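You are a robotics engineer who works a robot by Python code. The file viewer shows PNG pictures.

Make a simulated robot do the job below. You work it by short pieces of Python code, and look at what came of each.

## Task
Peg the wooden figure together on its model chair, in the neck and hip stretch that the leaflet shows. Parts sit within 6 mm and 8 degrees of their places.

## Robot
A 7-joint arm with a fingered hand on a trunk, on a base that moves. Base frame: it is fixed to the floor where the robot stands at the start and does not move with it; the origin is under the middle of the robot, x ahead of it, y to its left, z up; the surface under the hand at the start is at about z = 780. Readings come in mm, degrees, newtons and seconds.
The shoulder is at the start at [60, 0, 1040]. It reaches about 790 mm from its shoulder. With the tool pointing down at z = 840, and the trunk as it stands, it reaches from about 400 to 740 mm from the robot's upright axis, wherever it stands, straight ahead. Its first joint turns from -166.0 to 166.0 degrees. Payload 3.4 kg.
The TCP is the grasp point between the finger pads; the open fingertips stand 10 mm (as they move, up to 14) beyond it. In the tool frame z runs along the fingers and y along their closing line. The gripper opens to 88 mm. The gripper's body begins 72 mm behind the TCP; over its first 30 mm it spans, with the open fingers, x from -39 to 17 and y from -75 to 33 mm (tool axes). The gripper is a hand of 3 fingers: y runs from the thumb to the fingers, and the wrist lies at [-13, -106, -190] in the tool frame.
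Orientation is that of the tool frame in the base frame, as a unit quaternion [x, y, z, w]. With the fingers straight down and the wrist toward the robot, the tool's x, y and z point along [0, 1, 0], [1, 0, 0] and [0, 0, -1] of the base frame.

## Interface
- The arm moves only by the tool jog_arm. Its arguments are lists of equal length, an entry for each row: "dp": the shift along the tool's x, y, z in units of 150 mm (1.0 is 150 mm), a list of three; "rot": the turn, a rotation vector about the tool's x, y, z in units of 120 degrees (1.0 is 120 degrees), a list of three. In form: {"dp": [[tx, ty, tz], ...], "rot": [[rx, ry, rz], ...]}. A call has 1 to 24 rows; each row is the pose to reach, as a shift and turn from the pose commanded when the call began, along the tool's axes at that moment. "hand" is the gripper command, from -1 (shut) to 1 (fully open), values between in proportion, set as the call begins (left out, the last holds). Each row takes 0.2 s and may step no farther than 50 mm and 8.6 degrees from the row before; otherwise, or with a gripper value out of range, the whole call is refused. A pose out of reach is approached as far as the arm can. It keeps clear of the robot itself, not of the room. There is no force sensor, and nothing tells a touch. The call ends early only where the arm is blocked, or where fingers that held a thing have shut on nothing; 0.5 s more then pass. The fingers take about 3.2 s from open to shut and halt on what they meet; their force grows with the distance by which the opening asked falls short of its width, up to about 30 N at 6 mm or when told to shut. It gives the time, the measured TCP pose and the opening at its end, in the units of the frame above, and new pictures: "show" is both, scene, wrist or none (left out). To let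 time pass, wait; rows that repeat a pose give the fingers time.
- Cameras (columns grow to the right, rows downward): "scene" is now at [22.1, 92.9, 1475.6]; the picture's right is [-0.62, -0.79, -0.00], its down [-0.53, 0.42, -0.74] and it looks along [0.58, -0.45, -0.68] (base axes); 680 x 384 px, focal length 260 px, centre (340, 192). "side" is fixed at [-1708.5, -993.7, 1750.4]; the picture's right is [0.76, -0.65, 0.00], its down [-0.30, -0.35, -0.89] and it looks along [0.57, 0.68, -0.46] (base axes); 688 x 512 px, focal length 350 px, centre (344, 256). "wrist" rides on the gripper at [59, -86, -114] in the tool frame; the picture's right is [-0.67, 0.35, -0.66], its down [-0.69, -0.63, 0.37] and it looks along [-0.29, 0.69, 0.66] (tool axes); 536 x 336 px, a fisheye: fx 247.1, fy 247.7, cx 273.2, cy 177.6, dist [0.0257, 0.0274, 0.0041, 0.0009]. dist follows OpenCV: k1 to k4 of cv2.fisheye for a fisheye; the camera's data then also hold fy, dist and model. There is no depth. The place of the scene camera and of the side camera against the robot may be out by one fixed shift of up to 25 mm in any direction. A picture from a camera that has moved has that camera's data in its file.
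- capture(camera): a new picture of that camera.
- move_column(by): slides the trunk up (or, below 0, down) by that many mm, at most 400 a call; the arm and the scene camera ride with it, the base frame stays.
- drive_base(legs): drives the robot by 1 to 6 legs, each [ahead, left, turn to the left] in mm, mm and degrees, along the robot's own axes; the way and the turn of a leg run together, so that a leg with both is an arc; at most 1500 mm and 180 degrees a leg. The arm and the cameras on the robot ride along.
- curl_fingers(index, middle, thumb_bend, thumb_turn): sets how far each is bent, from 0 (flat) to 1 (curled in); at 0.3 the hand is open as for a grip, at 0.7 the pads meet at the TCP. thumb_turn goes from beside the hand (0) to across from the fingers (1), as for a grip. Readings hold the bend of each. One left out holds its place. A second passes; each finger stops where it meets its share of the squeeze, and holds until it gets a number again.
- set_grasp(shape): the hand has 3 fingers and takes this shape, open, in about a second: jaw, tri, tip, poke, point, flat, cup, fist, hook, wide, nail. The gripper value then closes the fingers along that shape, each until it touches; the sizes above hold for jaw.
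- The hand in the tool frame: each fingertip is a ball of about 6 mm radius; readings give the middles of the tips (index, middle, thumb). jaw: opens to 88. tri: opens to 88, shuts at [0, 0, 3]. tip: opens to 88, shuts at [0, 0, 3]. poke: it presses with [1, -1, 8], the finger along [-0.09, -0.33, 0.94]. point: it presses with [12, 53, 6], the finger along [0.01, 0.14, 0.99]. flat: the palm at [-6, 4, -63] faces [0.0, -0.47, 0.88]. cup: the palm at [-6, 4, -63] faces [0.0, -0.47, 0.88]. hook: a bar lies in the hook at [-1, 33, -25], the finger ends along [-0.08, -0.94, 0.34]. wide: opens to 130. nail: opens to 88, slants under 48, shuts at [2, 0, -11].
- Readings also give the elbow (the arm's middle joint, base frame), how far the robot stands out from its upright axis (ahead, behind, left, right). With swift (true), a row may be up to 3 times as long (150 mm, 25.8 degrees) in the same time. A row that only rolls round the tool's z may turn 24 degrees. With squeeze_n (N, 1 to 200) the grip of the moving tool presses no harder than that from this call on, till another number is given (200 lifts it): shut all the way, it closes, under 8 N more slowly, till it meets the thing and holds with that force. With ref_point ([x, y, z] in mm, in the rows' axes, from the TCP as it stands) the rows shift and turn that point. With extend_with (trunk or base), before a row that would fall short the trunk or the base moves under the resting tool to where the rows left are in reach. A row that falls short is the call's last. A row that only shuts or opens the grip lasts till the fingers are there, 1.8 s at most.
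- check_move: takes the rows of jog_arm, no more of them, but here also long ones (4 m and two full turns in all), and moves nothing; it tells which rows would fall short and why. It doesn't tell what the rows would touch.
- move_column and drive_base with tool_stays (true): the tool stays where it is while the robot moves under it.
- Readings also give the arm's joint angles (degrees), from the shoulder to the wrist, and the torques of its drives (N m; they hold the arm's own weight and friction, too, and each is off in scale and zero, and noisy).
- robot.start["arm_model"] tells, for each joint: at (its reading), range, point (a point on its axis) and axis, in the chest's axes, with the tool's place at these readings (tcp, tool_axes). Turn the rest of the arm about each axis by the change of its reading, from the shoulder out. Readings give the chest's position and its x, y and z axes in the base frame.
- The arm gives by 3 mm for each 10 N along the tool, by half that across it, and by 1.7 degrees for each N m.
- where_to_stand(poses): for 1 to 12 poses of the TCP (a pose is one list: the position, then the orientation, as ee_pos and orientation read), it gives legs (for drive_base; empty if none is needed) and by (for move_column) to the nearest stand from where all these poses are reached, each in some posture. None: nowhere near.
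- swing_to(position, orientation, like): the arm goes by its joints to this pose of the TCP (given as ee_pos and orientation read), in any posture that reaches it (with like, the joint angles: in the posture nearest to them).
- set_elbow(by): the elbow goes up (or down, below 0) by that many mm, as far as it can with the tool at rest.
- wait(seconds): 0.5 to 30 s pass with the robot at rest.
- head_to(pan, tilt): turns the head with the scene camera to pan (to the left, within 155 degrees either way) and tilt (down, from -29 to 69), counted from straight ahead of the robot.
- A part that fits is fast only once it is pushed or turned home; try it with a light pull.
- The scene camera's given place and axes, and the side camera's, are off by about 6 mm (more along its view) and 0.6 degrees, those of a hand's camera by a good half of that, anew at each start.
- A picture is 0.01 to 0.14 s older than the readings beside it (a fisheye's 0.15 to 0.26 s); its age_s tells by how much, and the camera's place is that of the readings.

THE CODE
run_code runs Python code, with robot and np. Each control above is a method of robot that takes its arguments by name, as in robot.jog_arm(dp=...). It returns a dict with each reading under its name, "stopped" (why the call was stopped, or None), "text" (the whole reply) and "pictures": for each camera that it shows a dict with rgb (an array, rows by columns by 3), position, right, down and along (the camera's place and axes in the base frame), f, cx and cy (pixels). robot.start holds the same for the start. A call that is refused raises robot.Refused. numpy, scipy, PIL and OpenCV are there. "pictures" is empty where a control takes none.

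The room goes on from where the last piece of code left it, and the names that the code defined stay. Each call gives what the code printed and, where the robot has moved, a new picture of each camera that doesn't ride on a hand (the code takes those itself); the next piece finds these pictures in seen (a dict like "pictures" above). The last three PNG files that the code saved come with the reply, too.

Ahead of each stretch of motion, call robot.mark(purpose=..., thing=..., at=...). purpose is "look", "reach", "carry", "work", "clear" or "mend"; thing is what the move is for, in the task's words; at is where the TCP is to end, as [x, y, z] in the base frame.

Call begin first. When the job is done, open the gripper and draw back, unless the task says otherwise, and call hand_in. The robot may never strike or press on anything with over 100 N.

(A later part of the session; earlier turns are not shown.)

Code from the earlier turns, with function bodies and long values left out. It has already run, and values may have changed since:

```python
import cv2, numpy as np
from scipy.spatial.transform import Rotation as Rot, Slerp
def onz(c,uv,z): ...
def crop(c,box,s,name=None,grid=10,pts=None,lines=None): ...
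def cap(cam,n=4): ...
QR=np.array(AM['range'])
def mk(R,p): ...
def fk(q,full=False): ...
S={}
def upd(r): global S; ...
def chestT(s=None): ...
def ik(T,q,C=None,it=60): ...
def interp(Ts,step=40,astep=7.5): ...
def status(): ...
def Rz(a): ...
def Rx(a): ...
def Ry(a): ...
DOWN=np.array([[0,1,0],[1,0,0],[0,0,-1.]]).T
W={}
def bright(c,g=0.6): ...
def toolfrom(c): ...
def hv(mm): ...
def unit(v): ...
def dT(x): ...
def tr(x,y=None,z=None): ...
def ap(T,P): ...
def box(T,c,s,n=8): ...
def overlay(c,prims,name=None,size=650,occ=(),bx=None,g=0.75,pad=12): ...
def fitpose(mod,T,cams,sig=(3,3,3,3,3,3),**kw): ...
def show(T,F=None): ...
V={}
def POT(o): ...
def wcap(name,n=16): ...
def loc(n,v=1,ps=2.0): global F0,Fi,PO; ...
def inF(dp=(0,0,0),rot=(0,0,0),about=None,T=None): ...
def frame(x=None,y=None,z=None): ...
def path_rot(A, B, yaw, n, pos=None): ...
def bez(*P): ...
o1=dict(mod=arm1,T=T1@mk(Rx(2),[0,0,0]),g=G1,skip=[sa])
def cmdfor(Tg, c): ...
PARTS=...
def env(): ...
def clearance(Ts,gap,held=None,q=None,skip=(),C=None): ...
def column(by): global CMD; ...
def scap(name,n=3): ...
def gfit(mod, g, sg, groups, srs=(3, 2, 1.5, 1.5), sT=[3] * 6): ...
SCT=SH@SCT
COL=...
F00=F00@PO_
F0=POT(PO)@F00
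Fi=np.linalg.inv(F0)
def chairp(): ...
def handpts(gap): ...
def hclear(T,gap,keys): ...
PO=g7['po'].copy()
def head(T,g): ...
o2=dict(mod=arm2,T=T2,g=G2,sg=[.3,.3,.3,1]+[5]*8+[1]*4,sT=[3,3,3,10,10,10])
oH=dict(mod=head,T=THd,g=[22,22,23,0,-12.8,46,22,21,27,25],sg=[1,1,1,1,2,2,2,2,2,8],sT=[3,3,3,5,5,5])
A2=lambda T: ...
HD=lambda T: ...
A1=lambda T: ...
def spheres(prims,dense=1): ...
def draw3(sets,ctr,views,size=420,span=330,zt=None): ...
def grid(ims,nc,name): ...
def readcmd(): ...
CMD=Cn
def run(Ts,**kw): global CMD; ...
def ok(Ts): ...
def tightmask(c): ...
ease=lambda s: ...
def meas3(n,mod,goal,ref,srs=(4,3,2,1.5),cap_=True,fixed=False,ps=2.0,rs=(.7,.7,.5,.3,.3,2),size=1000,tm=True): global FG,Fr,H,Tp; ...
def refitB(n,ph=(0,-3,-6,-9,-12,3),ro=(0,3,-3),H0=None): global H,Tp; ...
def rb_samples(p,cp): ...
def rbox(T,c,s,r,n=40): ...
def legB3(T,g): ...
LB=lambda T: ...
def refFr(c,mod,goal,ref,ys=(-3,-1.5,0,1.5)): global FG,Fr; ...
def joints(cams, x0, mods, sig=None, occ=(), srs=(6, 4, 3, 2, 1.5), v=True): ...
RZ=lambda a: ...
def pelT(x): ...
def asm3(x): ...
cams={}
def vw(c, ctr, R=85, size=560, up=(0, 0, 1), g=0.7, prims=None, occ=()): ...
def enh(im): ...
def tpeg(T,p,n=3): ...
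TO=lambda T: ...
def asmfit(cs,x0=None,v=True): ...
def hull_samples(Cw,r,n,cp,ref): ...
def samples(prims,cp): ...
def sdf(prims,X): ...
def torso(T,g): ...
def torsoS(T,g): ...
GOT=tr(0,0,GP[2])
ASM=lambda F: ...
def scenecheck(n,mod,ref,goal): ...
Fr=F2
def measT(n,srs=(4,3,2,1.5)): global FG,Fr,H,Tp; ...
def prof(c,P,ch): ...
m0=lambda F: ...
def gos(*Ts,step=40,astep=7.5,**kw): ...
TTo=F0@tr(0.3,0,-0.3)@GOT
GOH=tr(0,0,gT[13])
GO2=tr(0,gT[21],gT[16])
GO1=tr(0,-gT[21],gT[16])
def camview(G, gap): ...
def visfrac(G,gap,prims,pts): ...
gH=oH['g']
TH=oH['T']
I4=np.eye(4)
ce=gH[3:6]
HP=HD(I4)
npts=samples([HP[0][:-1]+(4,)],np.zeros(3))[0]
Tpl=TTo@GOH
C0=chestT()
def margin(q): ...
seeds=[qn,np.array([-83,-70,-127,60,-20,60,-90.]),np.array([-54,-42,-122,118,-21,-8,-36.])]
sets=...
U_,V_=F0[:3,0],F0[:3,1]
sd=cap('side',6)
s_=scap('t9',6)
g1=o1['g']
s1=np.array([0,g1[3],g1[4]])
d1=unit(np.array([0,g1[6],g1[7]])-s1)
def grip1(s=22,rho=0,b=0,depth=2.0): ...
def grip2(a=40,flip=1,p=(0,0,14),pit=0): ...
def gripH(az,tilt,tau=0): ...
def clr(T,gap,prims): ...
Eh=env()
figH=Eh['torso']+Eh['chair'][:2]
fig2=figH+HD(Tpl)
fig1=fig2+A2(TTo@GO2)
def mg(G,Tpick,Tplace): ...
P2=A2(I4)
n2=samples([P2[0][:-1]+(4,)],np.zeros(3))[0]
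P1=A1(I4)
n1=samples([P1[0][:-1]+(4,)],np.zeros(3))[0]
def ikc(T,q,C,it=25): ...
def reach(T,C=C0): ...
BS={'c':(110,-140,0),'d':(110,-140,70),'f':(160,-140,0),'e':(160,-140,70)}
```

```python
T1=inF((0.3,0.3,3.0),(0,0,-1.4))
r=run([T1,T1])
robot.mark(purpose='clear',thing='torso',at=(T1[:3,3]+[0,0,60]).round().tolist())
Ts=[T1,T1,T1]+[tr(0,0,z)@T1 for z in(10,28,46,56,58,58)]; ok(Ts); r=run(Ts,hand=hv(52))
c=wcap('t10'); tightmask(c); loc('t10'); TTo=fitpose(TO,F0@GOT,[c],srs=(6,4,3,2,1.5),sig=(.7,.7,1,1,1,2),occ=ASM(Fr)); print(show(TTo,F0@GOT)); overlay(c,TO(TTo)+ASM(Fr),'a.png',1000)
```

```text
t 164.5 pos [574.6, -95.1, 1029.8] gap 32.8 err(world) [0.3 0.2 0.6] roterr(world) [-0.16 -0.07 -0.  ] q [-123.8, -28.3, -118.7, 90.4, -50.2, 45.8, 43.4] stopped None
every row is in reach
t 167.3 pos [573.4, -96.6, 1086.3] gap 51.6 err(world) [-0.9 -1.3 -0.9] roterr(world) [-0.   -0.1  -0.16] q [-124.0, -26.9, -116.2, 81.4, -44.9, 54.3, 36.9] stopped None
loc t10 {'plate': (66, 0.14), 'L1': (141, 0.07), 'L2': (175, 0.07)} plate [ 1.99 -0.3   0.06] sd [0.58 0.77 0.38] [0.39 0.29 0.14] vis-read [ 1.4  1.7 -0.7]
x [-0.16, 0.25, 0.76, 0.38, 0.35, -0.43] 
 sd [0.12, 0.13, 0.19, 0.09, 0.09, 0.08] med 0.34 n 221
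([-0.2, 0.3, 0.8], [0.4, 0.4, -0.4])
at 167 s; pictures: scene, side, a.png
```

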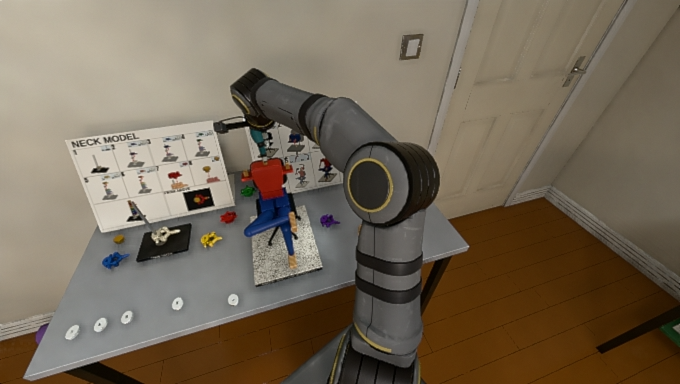

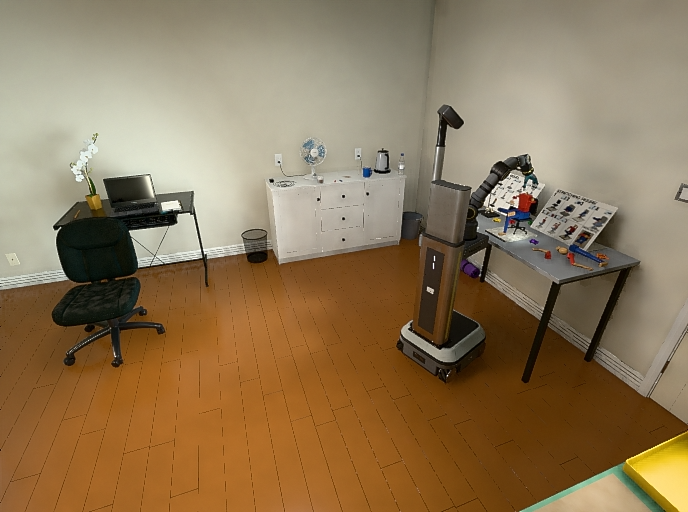

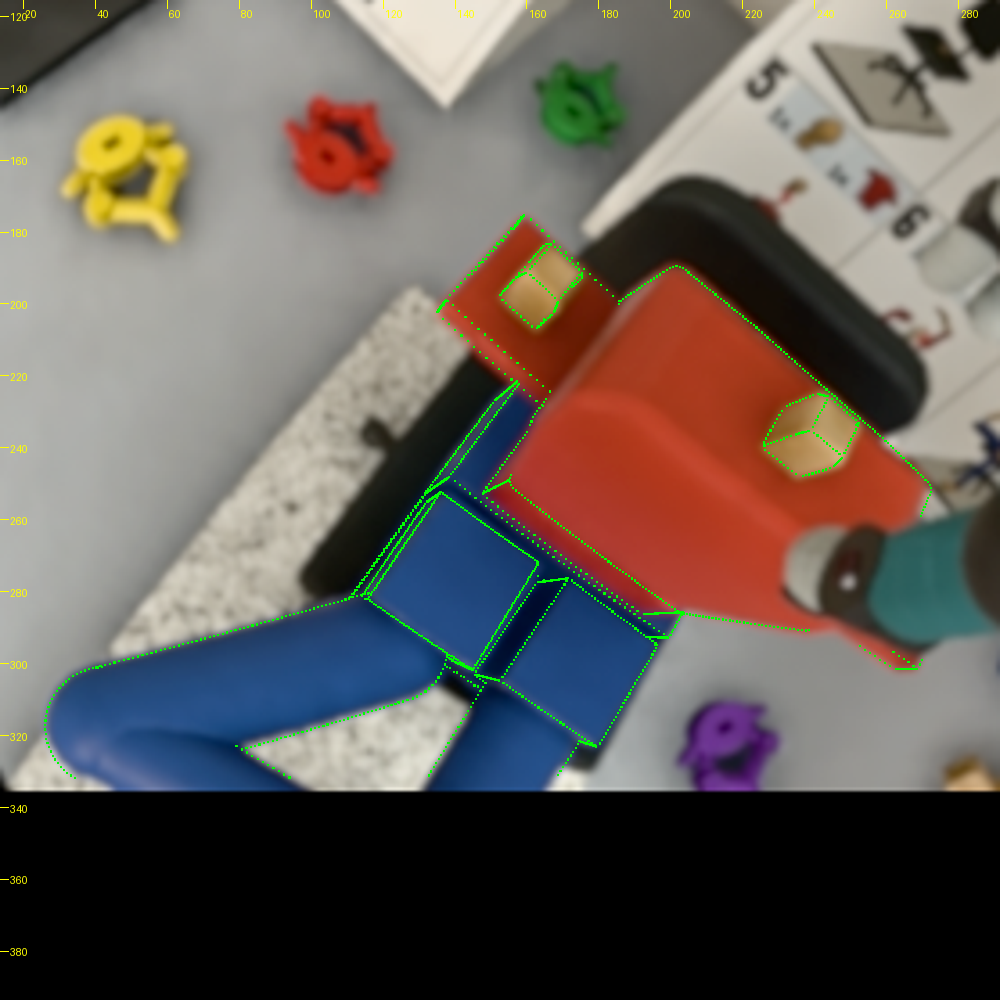

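```python
RT=np.linalg.inv(F0@GOT)@TTo; PARTS['torso']=lambda:TO(F0@GOT@RT)
GH=gripH(0,30); Tg=TH@GH; Tf=TTo@GOH@GH; BD=np.array([115,-140,0.])
def tq(T): return T[:3,3].tolist()+Rot.from_matrix(T[:3,:3]).as_quat().tolist()
print(robot.where_to_stand(poses=[tq(Tg),tq(Tf),tq(tr(0,0,30)@Tf)])['text'])
Tpre=tr(0,0,25)@Tg@tr(0,0,-50); Tsh=tr(-BD)@Tpre; a=CMD[:3,3]; b=Tsh[:3,3]; f_=bez(a,a+[-70,-60,25],b+[20,10,110],b)
yawof=lambda A,B:(np.degrees(np.arctan2(*B[1::-1,1])-np.arctan2(*A[1::-1,1]))+180)%360-180
P=path_rot(CMD,Tsh,yawof(CMD,Tsh),13,lambda s:f_(ease(s))); q=clearance(P[::2],62); ok(P)
for s in(.33,.66,1): clearance([tr(BD*s)@Tsh],62,q=q,C=tr(BD*s)@C0)
Cn_=tr(BD)@C0; q=clearance([Tg],62,q=q,C=Cn_,skip=('head',))
Cu=tr(0,0,70)@Cn_; A_=tr(0,0,90)@Tg; B_=tr(0,0,30)@Tf; print(show(Tg),show(Tf),np.degrees(Rot.from_matrix(B_[:3,:3]@A_[:3,:3].T).as_rotvec()))
a=A_[:3,3]; b=B_[:3,3]; f2=bez(a,a+[0,20,150],b+[-30,-80,50],b); P2_=path_rot(A_,B_,0,20,lambda s:f2(ease(s)))
q=clearance(P2_[1::2]+[Tf],44,lambda T:HD(T@np.linalg.inv(GH)),q=q,C=Cu,skip=('head',))
```

```text
legs: [[150.0, -225.0, 0.0]]
by: 0.0
0 [ 564 -104 1090] [-116  -25 -112   84  -40   52   32]  hand0-torso 24 | arm12-torso 153
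1 [ 531 -134 1086] [ -97  -24 -101   91  -28   46   19]  hand0-torso 32 | arm13-torso 149
2 [ 485 -179 1063] [-77 -31 -91  99 -22  44   5]  hand0-torso 40 | arm13-torso 149
3 [ 436 -228 1018] [-67 -43 -90 104 -22  44  -8]  hand3-torso 92 | arm13-torso 181
4 [ 394 -268  962] [-64 -56 -96 103 -25  47 -20]  hand0-torso 148 | arm13-torso 233
5 [ 369 -291  909] [ -65  -66 -102   98  -26   52  -30]  hand1-arm1 100 | arm13-arm1 217
6 [ 359 -299  873] [ -67  -74 -105   92  -26   57  -36]  hand1-arm1 64 | arm13-arm1 178
every row is in reach
0 [ 397 -345  873] [ -67  -74 -105   92  -26   57  -36]  hand4-head 55 | arm13-head 168
0 [ 435 -391  873] [ -67  -74 -105   92  -26   57  -36]  hand1-head 30 | arm13-head 155
0 [ 474 -439  873] [ -67  -74 -105   92  -26   57  -36]  hand2-head 37 | arm13-head 153
0 [ 474 -414  804] [ -68  -79 -112   97  -30   48  -38]  hand1-table 9 | arm13-arm2 93
([473.9, -413.8, 804.3], [180.0, -30.0, 90.0]) ([570.1, -103.0, 1097.6], [-113.3, 35.8, -10.7]) [ 19.114 100.157 -79.887]
0 [ 475 -408  923] [ -69  -66 -111  100  -27   49  -21]  hand4-spare 103 | arm13-arm2 213 | part120-arm2 95
1 [ 478 -393  961] [ -72  -55 -110  102  -23   52   -6]  hand4-spare 133 | arm0-legB 233 | part120-arm2 133
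2 [ 485 -366 1004] [ -76  -44 -109  102  -19   59   10]  hand4-spare 172 | arm0-legB 233 | part55-torso 176
3 [ 497 -327 1048] [ -81  -35 -109  100  -14   67   25]  hand2-torso 169 | arm0-legB 233 | part14-torso 137
4 [ 511 -281 1086] [ -90  -29 -110   95  -11   77   41]  hand0-torso 133 | arm13-torso 231 | part14-torso 98
5 [ 526 -232 1115] [-101  -28 -113   90   -8   87   58]  hand2-torso 91 | arm13-torso 213 | part14-torso 61
6 [ 541 -186 1133] [-113  -30 -116   83   -6   95   76]  hand0-torso 59 | arm13-torso 197 | part24-torso 47
7 [ 554 -147 1138] [-123  -34 -120   78   -3  100   92]  hand3-torso 60 | arm11-torso 193 | part14-torso 33
8 [ 564 -120 1135] [-129  -38 -123   75    1  103  106]  hand0-torso 39 | arm13-torso 176 | part22-torso 21
9 [ 570 -103 1128] [-133  -41 -125   73    6  104  118]  hand0-torso 28 | arm13-torso 153 | part14-torso 14
10 [ 570 -103 1098] [-132  -43 -126   77    5  100  116]  hand0-torso 12 | arm13-torso 123 | part25-torso 0
at 167 s; pictures: scene, side
```

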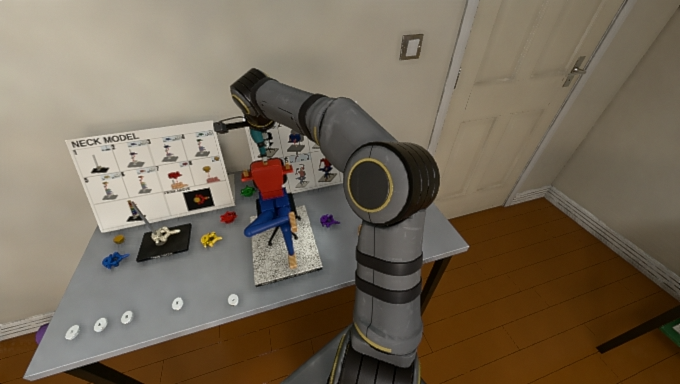

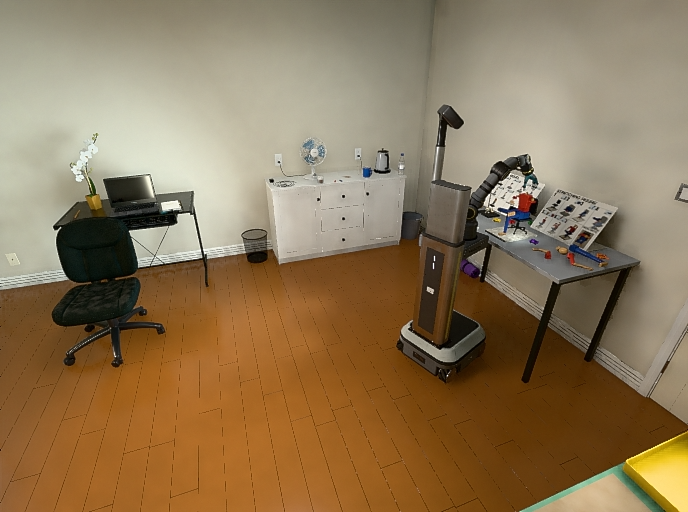

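```python
print('table leg',onz(sd,(527,379),0))
ODO=np.eye(4); SCT0=SCT.copy(); CH0=chestT()
def pose(s=None):
    s=s or S; return ODO@mk(Rot.from_quat(s['orientation']).as_matrix(),s['ee_pos'])
def chestT(s=None):
    s=s or S; return ODO@mk(Rot.from_matrix(np.array(s['chest axes']).T).as_matrix(),s['chest position'])
_readcmd=readcmd
def readcmd(): return ODO@_readcmd()
robot.mark(purpose='reach',thing='head',at=Tg[:3,3].round().tolist())
r=run(P,hand=hv(64))
r=upd(robot.drive_base(legs=[[BD[0],BD[1],0]])); print(r['text'][:800]); CMD=readcmd(); status()
c=wcap('h1'); tightmask(c); loc('h1')
TH=fitpose(HD,TH,[c],srs=(10,6,4,3,2)); print(show(TH)); overlay(c,HD(TH),'a.png',900,pad=50)
```

```text
table leg [ 244.862 -514.582    0.   ]
t 170.4 pos [360.3, -299.2, 873.6] gap 63.3 err(world) [ 1.4 -0.4  1. ] roterr(world) [ 0.1  -0.26  0.02] q [-68.5, -71.5, -107.9, 91.4, -22.4, 56.2, -38.2] stopped None
t: 171.8
ee_pos: [475.4, -441.5, 872.1]
orientation: [0.684, 0.682, 0.184, -0.183]
finger_gap: 63.3
shape: jaw
bend: [0.41, 0.41, 0.41, 0.99]
fingertips: [[4.8, 38.0, 2.4], [-8.9, 37.9, 3.6], [-0.1, -37.2, 3.1]]
joint angles: [-68.5, -71.4, -107.9, 91.6, -22.4, 56.1, -38.0]
joint torques: [1.06, 8.19, 7.77, -2.18, 0.35, -0.03, -0.02]
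elbow: [111.9, -384.7, 1113.5]
trunk travel left (down, up): [-513.0, 77.0]
robot x, y, heading: [114.4, -142.1, -0.2]
stands out: [421.0, 252.0, 255.0, 465.0]
chest position: [115.9, -141.9, 1039.4]
chest axes: [[1.0, -0.0021, -0.0006], [0.0021, 1.0, 0.0019], [0.0006, -0.0019, 1.0]]
head pan, tilt: [-38.2, 42.7]
orth err 0.0001
t 171.8 pos [475.4, -441.5, 872.1] gap 63.3 err(world) [ 1.5 -1.1 -0.6] roterr(world) [ 0.09 -0.01 -0.12] q [-68.5, -71.4, -107.9, 91.6, -22.4, 56.1, -38.0] stopped None
loc h1 {'plate': (110, 0.1), 'L1': (225, 0.08), 'L2': (54, 0.19)} plate [ 2.71 -1.44  0.07] sd [0.29 0.33 0.39] [0.23 0.41 0.1 ] vis-read [-3.3  3.8 -1.2]
x [0.24, -1.98, 1.99, 1.4, 0.47, -0.53] 
 sd [0.41, 0.27, 0.3, 0.24, 0.46, 0.52] med 0.22 n 87
([501.0, -379.4, 799.9], [-88.5, -48.8, 131.5])
at 172 s; pictures: scene, side, a.png
```

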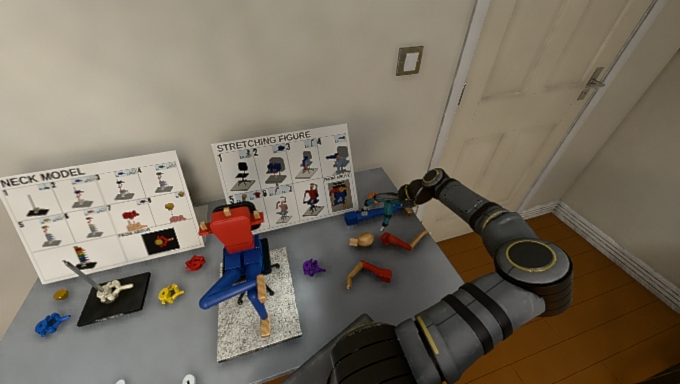

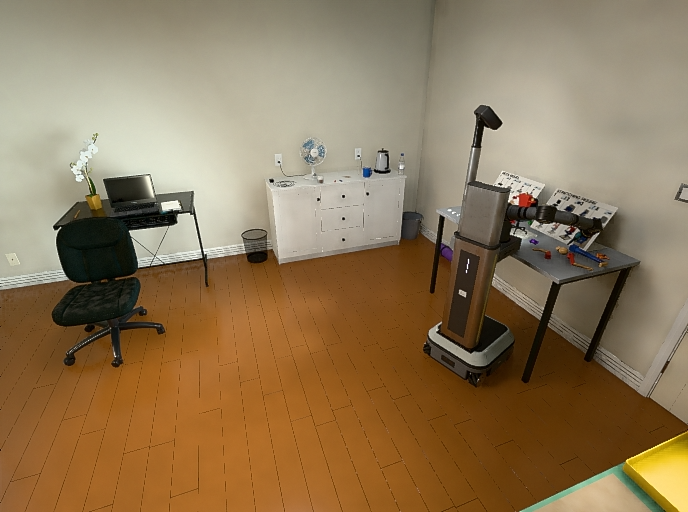

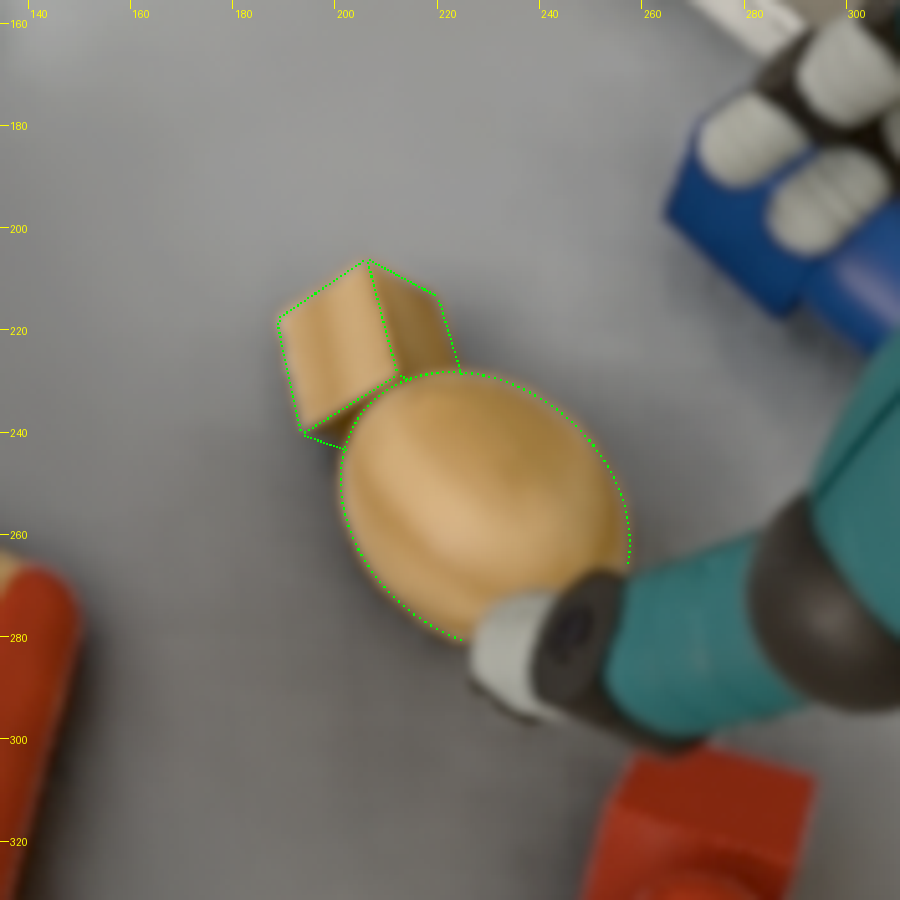

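```python
def setPO(p):
    global PO,F0,Fi
    PO=np.array(p,float); F0=POT(PO)@F00; Fi=np.linalg.inv(F0)
setPO([2.0,-0.35,0.06]); PARTS['base']=lambda:[box(tr(115,-142,0),[0,0,130],[480,480,260],0)]
def setscene():
    global SCT,COL
    SCT=chestT()@np.linalg.inv(CH0)@SCT0; COL=0
setscene()
GH=gripH(0,30); Tg=TH@GH; T1=Tg@tr(0,0,-24); ok(interp([CMD,T1,Tg],15)); clearance([T1,Tg],63)
r=gos(T1,step=16)
c=wcap('h2'); tightmask(c); loc('h2',ps=1e-3); loc('h1',ps=1e-3)
gH,Ts_=gfit(head,gH,[1,1,1,1.5,1.5,1.5,1,1,1,4],[[TH,[V['h1'],V['h2']]]]+[[TH,[cams[n]]] for n in('rb5','rb6','rb9','b3','a1','Ww2','g7')],srs=(5,4,3,2,1.5,1.5),sT=[3,3,3,1.5,1.5,1.5]); TH=Ts_[0]
grid([overlay(V['h2'],head(TH,gH),size=600,pad=25)]+[overlay(cams[n],head(T,gH),size=600) for n,T in zip(('rb5','a1','g7'),(Ts_[1],Ts_[5],Ts_[7]))],2,'a.png')
```

```text
every row is in reach
0 [ 474 -428  828] [ -69  -75 -112   94  -25   51  -40]  hand2-head 8 | arm13-head 115
1 [ 474 -416  807] [ -69  -76 -113   97  -26   48  -41]  hand11-head 5 | arm13-arm2 96
t 173.0 pos [474.4, -428.5, 827.7] gap 63.3 err(world) [ 0.5 -0.1  0.1] roterr(world) [-0.   -0.16 -0.04] q [-70.1, -73.2, -114.0, 93.7, -21.0, 50.1, -42.6] stopped None
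loc h2 {'plate': (76, 0.12), 'L1': (130, 0.11), 'L2': (17, 0.17)} plate [ 2.   -0.35  0.06] sd [0.37 0.26 0.24] [0. 0. 0.] vis-read [-0.9  0.5  1.2]
loc h1 {'plate': (108, 0.14), 'L1': (225, 0.09), 'L2': (54, 0.18)} plate [ 2.   -0.35  0.06] sd [0.26 0.2  0.19] [0. 0. 0.] vis-read [-4.2  3.9 -0.5]
[20.9, 21.8, 23.9, -2.4, -11.8, 46.7, 22.3, 20.6, 26.8, 27.5]
([501.2, -378.6, 798.8], [-89.5, -48.7, 132.3])
([503.2, -378.2, 796.9], [-91.5, -47.3, 134.0])
([503.0, -378.2, 796.3], [-90.7, -47.3, 133.9])
([502.7, -378.5, 797.1], [-91.1, -46.2, 133.5])
([502.1, -377.3, 797.9], [-89.8, -46.5, 132.0])
([501.2, -379.2, 797.4], [-89.5, -49.3, 131.1])
([502.8, -377.3, 796.2], [-88.7, -49.7, 131.1])
([501.4, -378.4, 797.2], [-89.4, -47.9, 131.2])
at 173 s; pictures: scene, side, a.png
```

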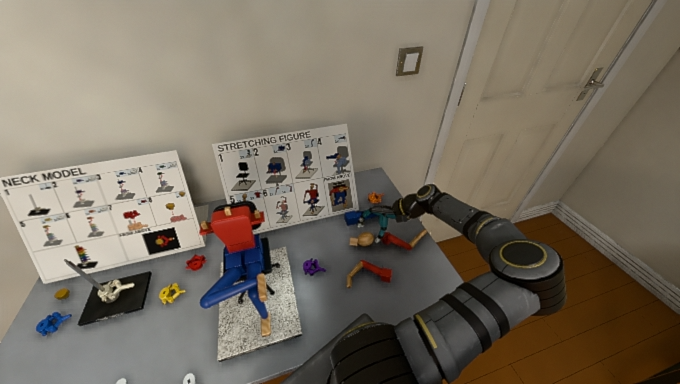

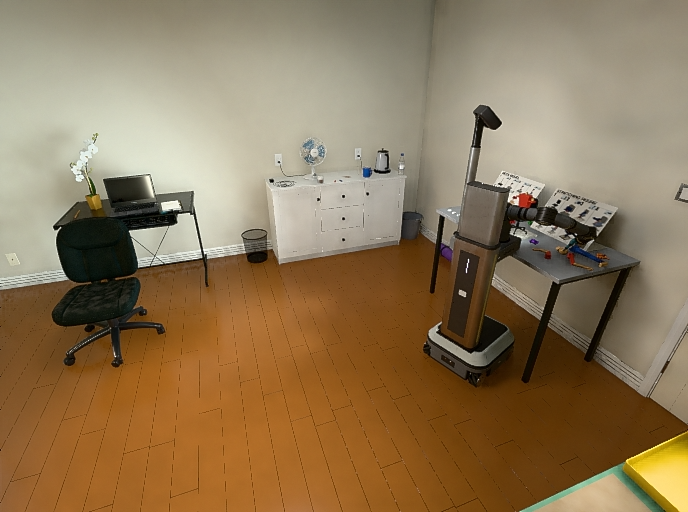

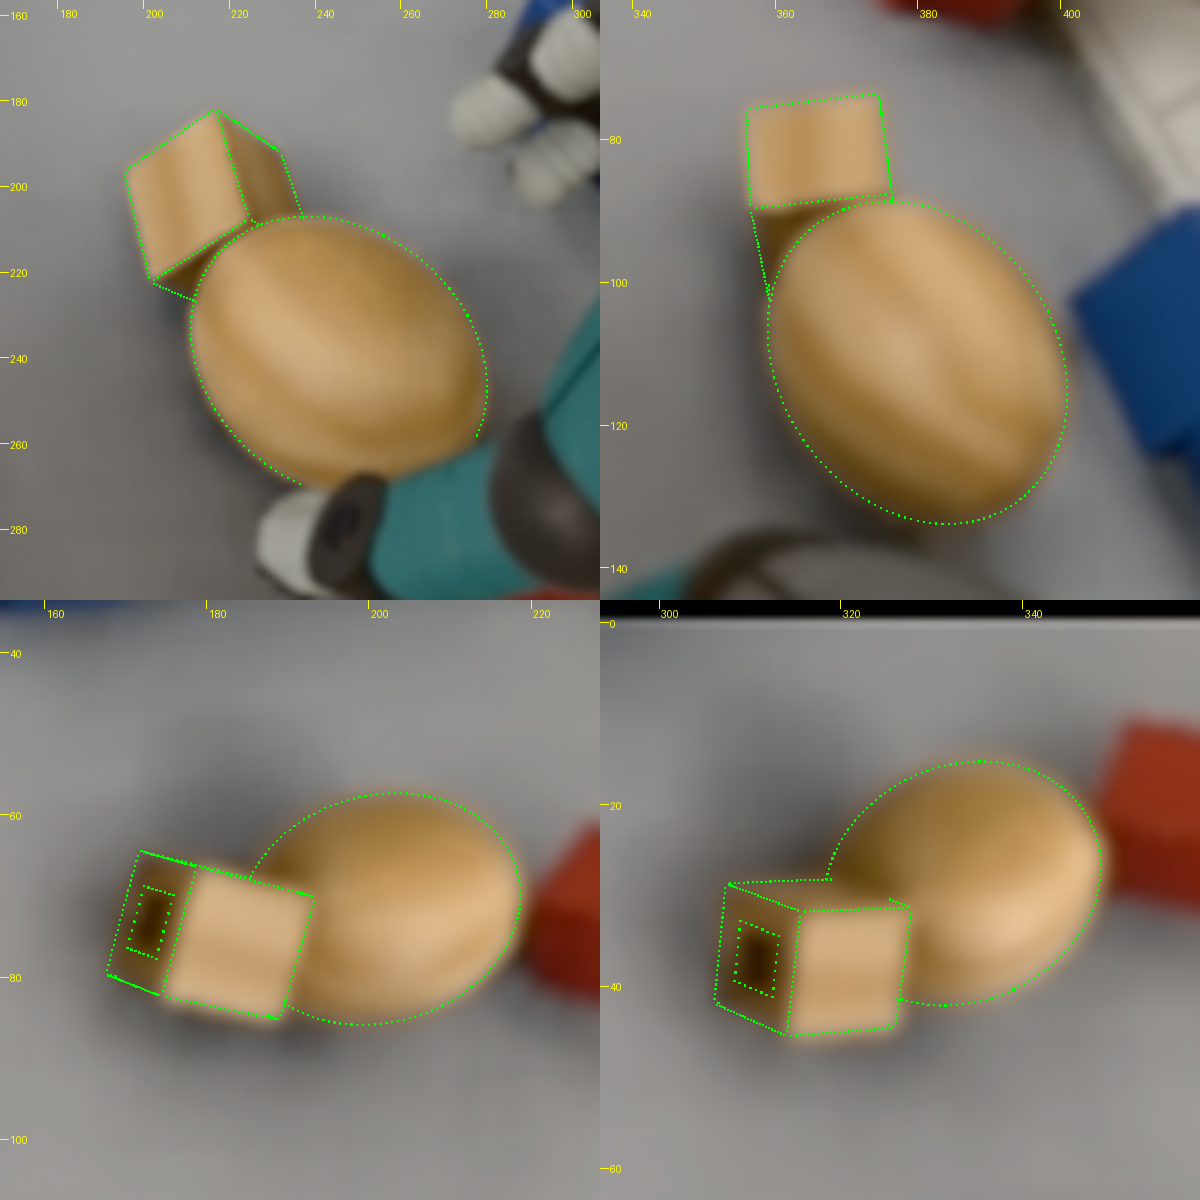

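```python
oH['g']=gH; ce=gH[3:6]; HP=HD(I4); Te=HP[2][1]; re_=HP[2][2]
i_=np.arange(20000)+.5; US=np.c_[np.sqrt(1-(1-i_/10000)**2)*np.cos(2.39996*i_),np.sqrt(1-(1-i_/10000)**2)*np.sin(2.39996*i_),1-i_/10000]
ES=ap(Te,US*re_); EN=(US/re_)@Te[:3,:3].T; EN/=np.linalg.norm(EN,axis=1)[:,None]
def contacts(G):
    Gi=np.linalg.inv(G); Pq=ap(Gi,ES+5*EN); N=EN@Gi[:3,:3].T; o=[]
    for x,z,s in((4.8,3,1),(-9.4,3,1),(0,2.2,-1)):
        k=np.argmin((Pq[:,0]-x)**2+(Pq[:,2]-z)**2+1e3*(N[:,1]*s<0)); o.append((Pq[k],N[k]))
    return o
for az,tilt in((0,30),(-5,32)):
  for dx in(-3,-1.5,0,1.5):
    for dz in(-1.5,1):
        G=gripH(az,tilt)@tr(dx,0,dz); o=contacts(G); cp=[p-5*n for p,n in o]; line=unit((cp[0]+cp[1])/2-cp[2])
        print(az,dx,dz,'y',[round(p[1],1) for p,n in o],'n',[np.round(np.degrees(np.arcsin(n[[0,2]]))).tolist() for p,n in o],'line',np.round(np.degrees(np.arcsin(line[[0,2]]))),'neck',np.round(sdf(HP[:1],ap(G,np.array([p for p,n in o])))-6,1))
```

```text
0 -3 -1.5 y [np.float64(27.1), np.float64(24.2), np.float64(-26.4)] n [[3.0, -4.0], [-25.0, 2.0], [-0.0, 12.0]] line [-2.  2.] neck [ 6.1 14.6 36. ]
0 -3 1 y [np.float64(27.1), np.float64(24.2), np.float64(-25.7)] n [[2.0, 2.0], [-25.0, 6.0], [-2.0, 17.0]] line [-2.  2.] neck [ 4.  13.5 34.9]
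0 -1.5 -1.5 y [np.float64(27.0), np.float64(25.0), np.float64(-26.4)] n [[6.0, -3.0], [-21.0, 1.0], [1.0, 12.0]] line [-1.  3.] neck [ 5.5 13.3 35.7]
0 -1.5 1 y [np.float64(27.0), np.float64(24.7), np.float64(-25.9)] n [[6.0, 1.0], [-23.0, 5.0], [2.0, 16.0]] line [-2.  3.] neck [ 3.7 12.6 34.3]
0 0 -1.5 y [np.float64(26.8), np.float64(25.5), np.float64(-26.4)] n [[8.0, -3.0], [-19.0, 0.0], [4.0, 11.0]] line [-2.  3.] neck [ 5.  12.4 34.7]
0 0 1 y [np.float64(26.8), np.float64(25.5), np.float64(-25.8)] n [[8.0, 1.0], [-19.0, 4.0], [4.0, 15.0]] line [-2.  3.] neck [ 3.  11.2 33.3]
0 1.5 -1.5 y [np.float64(26.5), np.float64(26.1), np.float64(-26.2)] n [[12.0, -4.0], [-15.0, -1.0], [7.0, 11.0]] line [-1.  2.] neck [ 4.8 11.1 33.7]
0 1.5 1 y [np.float64(26.5), np.float64(25.9), np.float64(-25.6)] n [[11.0, 0.0], [-16.0, 4.0], [7.0, 15.0]] line [-2.  3.] neck [ 2.8 10.2 32.2]
-5 -3 -1.5 y [np.float64(26.7), np.float64(24.3), np.float64(-26.2)] n [[4.0, -2.0], [-23.0, 2.0], [-1.0, 11.0]] line [-3.  2.] neck [ 7.7 16.1 34.2]
-5 -3 1 y [np.float64(26.8), np.float64(24.2), np.float64(-25.6)] n [[3.0, 2.0], [-24.0, 7.0], [-3.0, 16.0]] line [-2.  2.] neck [ 6.1 15.  33.1]
-5 -1.5 -1.5 y [np.float64(26.6), np.float64(24.8), np.float64(-26.3)] n [[6.0, -2.0], [-21.0, 2.0], [0.0, 11.0]] line [-2.  3.] neck [ 7.1 15.2 33.8]
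-5 -1.5 1 y [np.float64(26.6), np.float64(24.7), np.float64(-25.6)] n [[6.0, 2.0], [-21.0, 6.0], [-0.0, 16.0]] line [-2.  2.] neck [ 5.4 14.  32.1]
-5 0 -1.5 y [np.float64(26.4), np.float64(25.4), np.float64(-26.2)] n [[10.0, -3.0], [-17.0, 1.0], [3.0, 10.0]] line [-2.  2.] neck [ 6.9 13.8 32.8]
-5 0 1 y [np.float64(26.4), np.float64(25.4), np.float64(-25.7)] n [[9.0, 1.0], [-18.0, 5.0], [3.0, 14.0]] line [-2.  2.] neck [ 5.1 12.6 31.3]
-5 1.5 -1.5 y [np.float64(26.2), np.float64(25.8), np.float64(-26.1)] n [[12.0, -3.0], [-15.0, 1.0], [6.0, 10.0]] line [-2.  3.] neck [ 6.4 12.9 31.7]
-5 1.5 1 y [np.float64(26.2), np.float64(25.7), np.float64(-25.5)] n [[12.0, 1.0], [-15.0, 5.0], [6.0, 14.0]] line [-3.  3.] neck [ 4.5 11.7 30.2]
at 173 s; pictures: none, as the robot has not moved
```

```python
c=V['h2']; TH=fitpose(HD,TH,[c],sig=(1,1,1,.5,.5,.5),srs=(3,2,1.5),v=False); print(show(TH))
GH=gripH(0,30)@tr(-0.5,0,-1.5); Tg=TH@GH; Tc=cmdfor(Tg,c); print(hclear(Tg,63,['arm2','table','spare']))
r=gos(Tc,step=9)
c=wcap('h3'); tightmask(c); loc('h3',ps=1e-3); T=fitpose(HD,TH,[c],sig=(1.5,1.5,1.5,.5,.5,.5),srs=(4,3,2,1.5),v=False); print(show(T),show(toolfrom(c),T@GH),show(toolfrom(c),TH@GH)); overlay(c,HD(T),'a.png',800,pad=30)
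```

```text
([501.0, -378.7, 798.8], [-89.7, -48.6, 132.4])
arm2:13(13) table:10(1) spare:19(6)
t 174.0 pos [474.1, -418.2, 802.4] gap 63.3 err(world) [-0.1 -0.7 -1.8] roterr(world) [0.21 0.04 0.06] q [-71.5, -73.0, -118.1, 95.2, -18.2, 46.7, -46.4] stopped None
loc h3 {'plate': (75, 0.12), 'L1': (98, 0.11)} plate [ 2.   -0.35  0.06] sd [0.66 0.34 0.33] [0. 0. 0.] vis-read [-1.3  0.8  4.4]
([500.9, -378.3, 798.5], [-89.7, -48.5, 132.4]) ([0.2, -0.8, -1.9], [0.2, 0.1, -0.1]) ([0.3, -1.0, -1.3], [0.0, 0.1, -0.1])
at 174 s; pictures: scene, side, a.png
```

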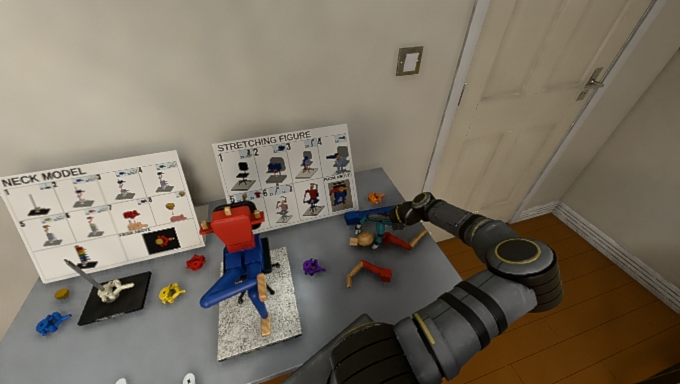

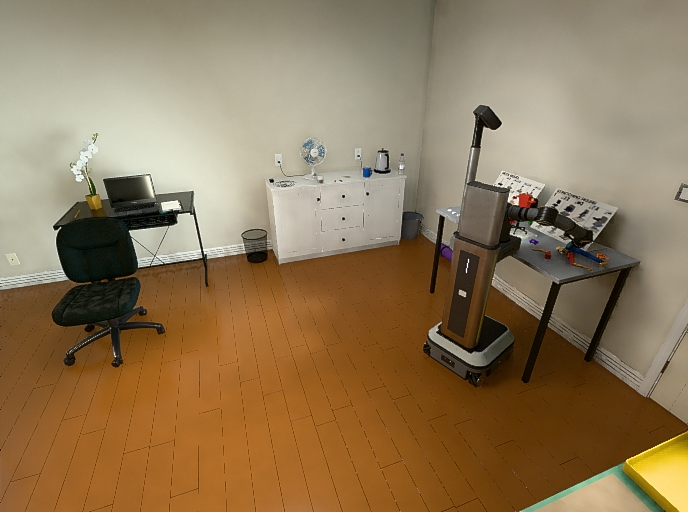

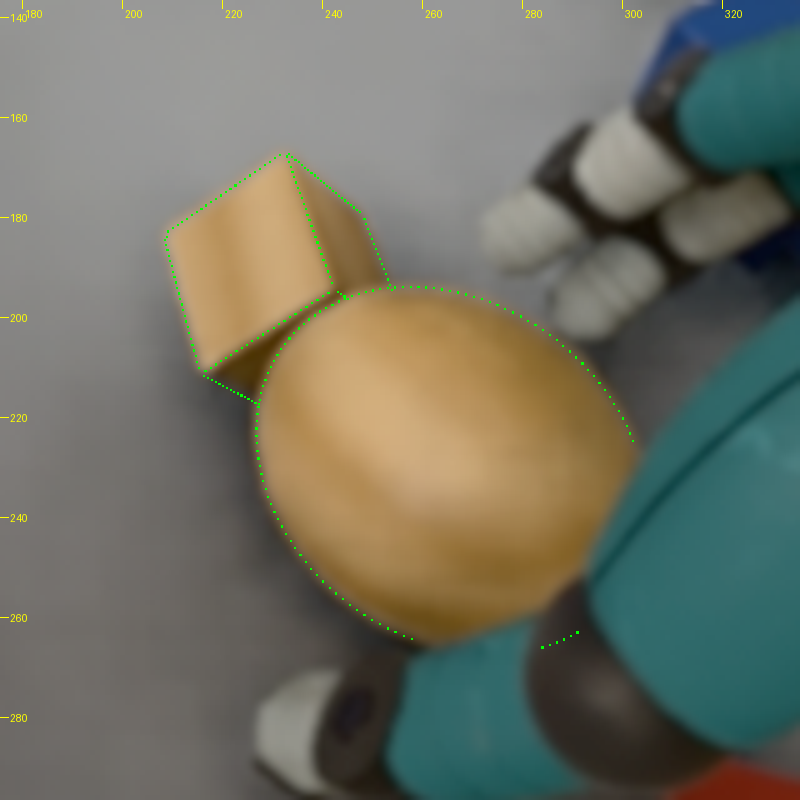

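```python
def gos(*Ts,step=40,astep=7.5,**kw):
    L=interp([CMD]+list(Ts),step,astep); return run(L+[L[-1]]*3,**kw)
T1=CMD@tr(0,0.5,-0.8)
r=run([T1,T1],hand=-1,squeeze_n=14); print(S['fingertips'])
c=wcap('h4'); tightmask(c); Tp=fitpose(HD,toolfrom(c)@np.linalg.inv(GH),[c],srs=(8,5,3,2,1.5)); H=np.linalg.inv(toolfrom(c))@Tp; print(show(toolfrom(c),Tp@GH),show(Tp)); overlay(c,HD(Tp),'a.png',800,pad=30)
```

```text
t 176.3 pos [474.6, -418.3, 805.7] gap 34.4 err(world) [-0.1 -0.4  0.9] roterr(world) [0.21 0.04 0.06] q [-71.7, -72.9, -118.1, 95.2, -18.1, 46.7, -46.3] stopped None
[[4.6, 23.2, 3.4], [-8.6, 21.9, 2.9], [0.3, -25.3, 3.1]]
x [1.57, 2.64, 0.2, 1.89, -0.03, -0.44] 
 sd [0.34, 0.16, 0.3, 0.18, 0.35, 0.37] med 0.14 n 73
([-1.5, 1.0, -0.5], [-1.8, 0.5, 0.6]) ([499.4, -377.7, 798.5], [-87.9, -49.1, 132.9])
at 176 s; pictures: scene, side, a.png
```

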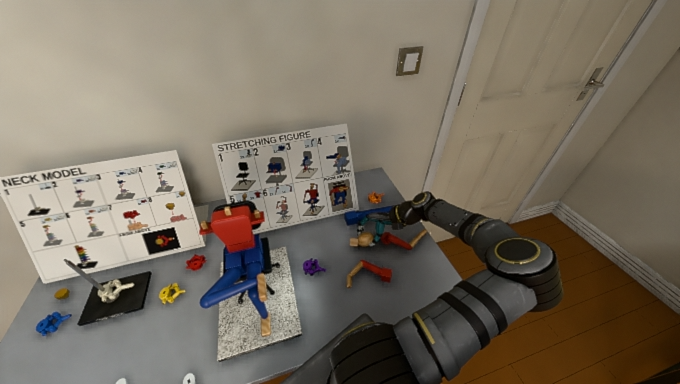

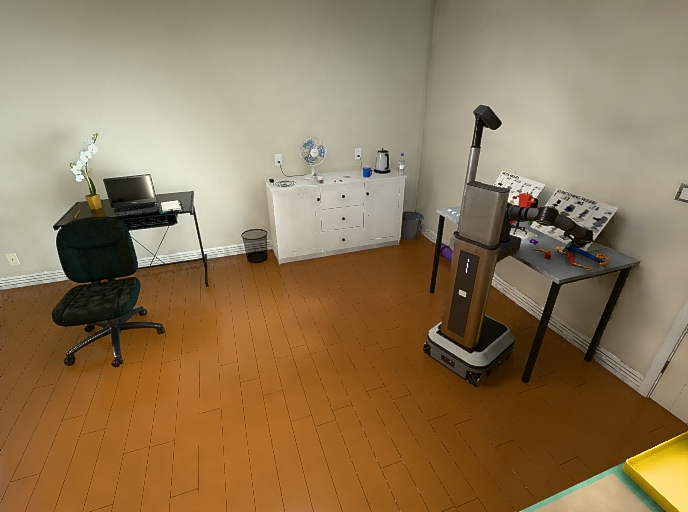

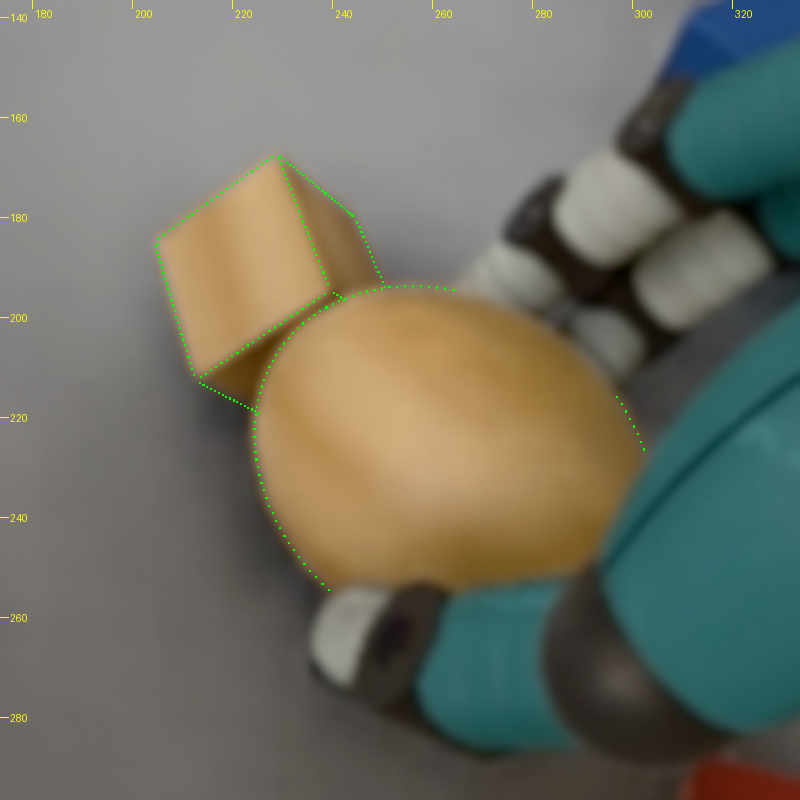

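```python
Tf=F0@GOT@RT@GOH@np.linalg.inv(H)
robot.mark(purpose='carry',thing='head',at=Tf[:3,3].round().tolist())
column(70); setscene(); print(show(readcmd(),CMD))
c=wcap('h5'); tightmask(c); Tp=fitpose(HD,toolfrom(c)@H,[c],srs=(8,5,3,2,1.5)); H=np.linalg.inv(toolfrom(c))@Tp; print(show(toolfrom(c),Tp@GH)); overlay(c,HD(Tp),'a.png',700,pad=30)
PARTS.pop('head'); B_=F0@GOT@RT@GOH@tr(0,0,28)@np.linalg.inv(H); a=CMD[:3,3]; b=B_[:3,3]; f2=bez(a,a+[0,20,170],b+[-30,-80,50],b)
def path_e(A,B,n,f,yaw=0):
    rv=Rot.from_matrix(A[:3,:3].T@Rz(-yaw)@B[:3,:3]).as_rotvec(); e2=lambda s:0.75*s+0.25*(3*s*s-2*s**3)
    return [mk(Rz(yaw*e2(s))@A[:3,:3]@Rot.from_rotvec(rv*e2(s)).as_matrix(),f(ease(s))) for s in np.arange(1,n+1)/n]
P=path_e(CMD,B_,20,f2); clearance(P[1::2],36,lambda T:HD(T@H)); ok(P+[tr(0,0,-28)@B_])
```

```text
t 177.8 pos [474.3, -417.3, 875.0] gap 34.0 err(world) [-0.4  0.6  0.2] roterr(world) [0.21 0.04 0.06] q [-71.6, -73.2, -117.9, 95.0, -18.5, 46.8, -46.1] stopped None
[113.5, -139.6, 1110.0] [-583.0, 7.0] [125.3, -390.5, 1169.8]
orth err 0.0001
([-0.4, 0.3, -0.6], [-0.0, 0.0, -0.0])
x [-1.86, 0.98, -0.71, 0.66, -0.25, 0.88] 
 sd [0.42, 0.18, 0.4, 0.23, 0.38, 0.38] med 0.16 n 75
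([-0.5, -0.2, -1.9], [-1.7, 1.3, 1.4])
0 [ 475 -412  907] [ -73  -63 -118   99  -16   46  -33]  hand4-spare 91 | arm13-arm2 197 | part120-arm2 78
1 [ 479 -397  949] [ -76  -50 -118  102  -13   48  -17]  hand4-spare 125 | arm0-legB 235 | part120-arm2 121
2 [ 486 -370  996] [ -80  -38 -118  103   -9   54   -1]  hand4-spare 167 | arm0-legB 235 | part120-arm2 175
3 [ 497 -331 1043] [ -87  -28 -119  101   -6   64   17]  hand2-torso 172 | arm0-legB 235 | part14-torso 137
4 [ 511 -284 1084] [ -96  -23 -121   96   -5   75   37]  hand0-torso 136 | arm13-torso 228 | part14-torso 97
5 [ 526 -235 1114] [-108  -24 -123   89   -5   87   57]  hand2-torso 93 | arm13-torso 215 | part14-torso 60
6 [ 541 -188 1132] [-119  -28 -125   82   -4   96   77]  hand0-torso 62 | arm13-torso 200 | part20-torso 45
7 [ 554 -150 1138] [-128  -32 -127   76   -1  102   94]  hand3-torso 63 | arm13-torso 195 | part14-torso 33
8 [ 563 -122 1135] [-134  -36 -129   73    3  105  107]  hand0-torso 41 | arm13-torso 179 | part22-torso 19
9 [ 569 -106 1128] [-137  -40 -131   71    7  107  118]  hand0-torso 32 | arm13-torso 159 | part24-torso 13
every row is in reach
at 178 s; pictures: scene, side, a.png
```

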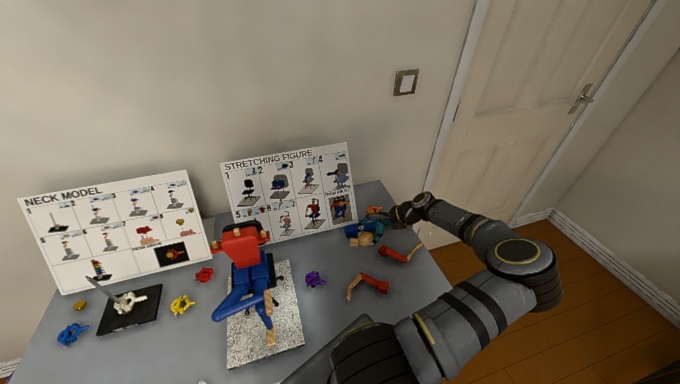

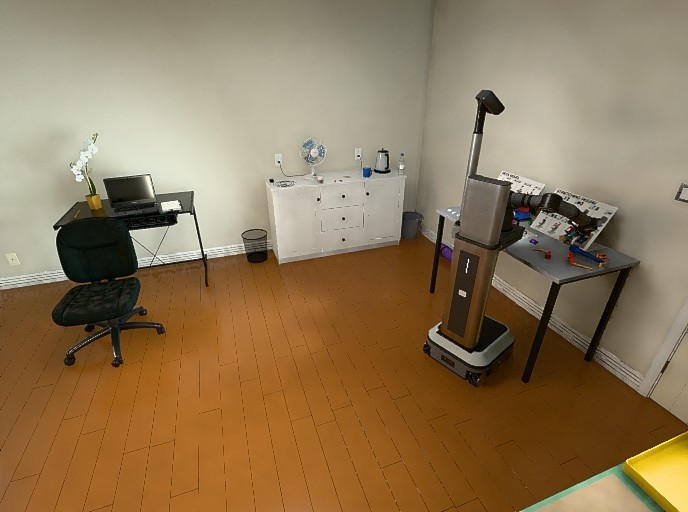

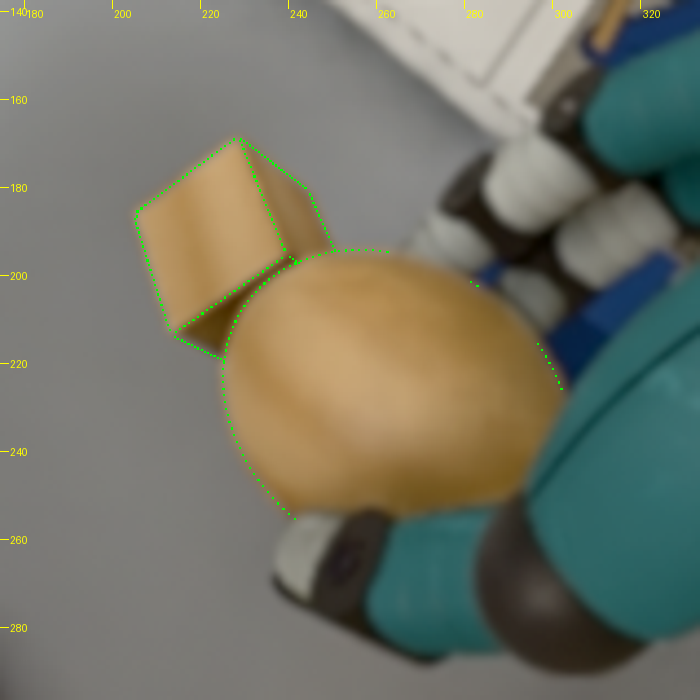

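```python
r=run(P+[P[-1]]*3); SF=dict(S); setscene()
c=wcap('h6'); tightmask(c)
try: loc('h6',ps=1e-3)
except Exception as e: W.pop('_',None); print('loc failed',e)
TTo=F0@GOT@RT; Tp=fitpose(HD,toolfrom(c)@H,[c],srs=(8,5,3,2,1.5),occ=TO(TTo)); print(show(toolfrom(c),Tp@GH),show(Tp,TTo@GOH))
overlay(c,HD(Tp)+TO(TTo)+ASM(F0),'a.png',1000)
s_=scap('h6',10); overlay(s_,HD(Tp)+TO(TTo),'b.png',900)
```

```text
t 182.5 pos [568.7, -105.1, 1126.7] gap 34.5 err(world) [-0.7  0.5 -0.9] roterr(world) [ 0.23  0.07 -0.31] q [-132.7, -43.2, -122.0, 71.6, 2.3, 106.1, 122.0] stopped None
loc h6 {'plate': (52, 0.11)} plate [ 2.   -0.35  0.06] sd [1.57 1.46 0.94] [0. 0. 0.] vis-read [1.9 0.9 2. ]
x [-0.3, -0.12, -0.34, -0.46, 0.88, -1.52] 
 sd [0.39, 0.2, 0.36, 0.2, 0.41, 0.55] med 0.18 n 73
([-0.8, -0.2, -2.2], [-2.4, 0.5, -0.0]) ([0.2, 1.8, 28.8], [-0.2, 1.0, -1.8])
at 183 s; pictures: scene, side, a.png, b.png
```

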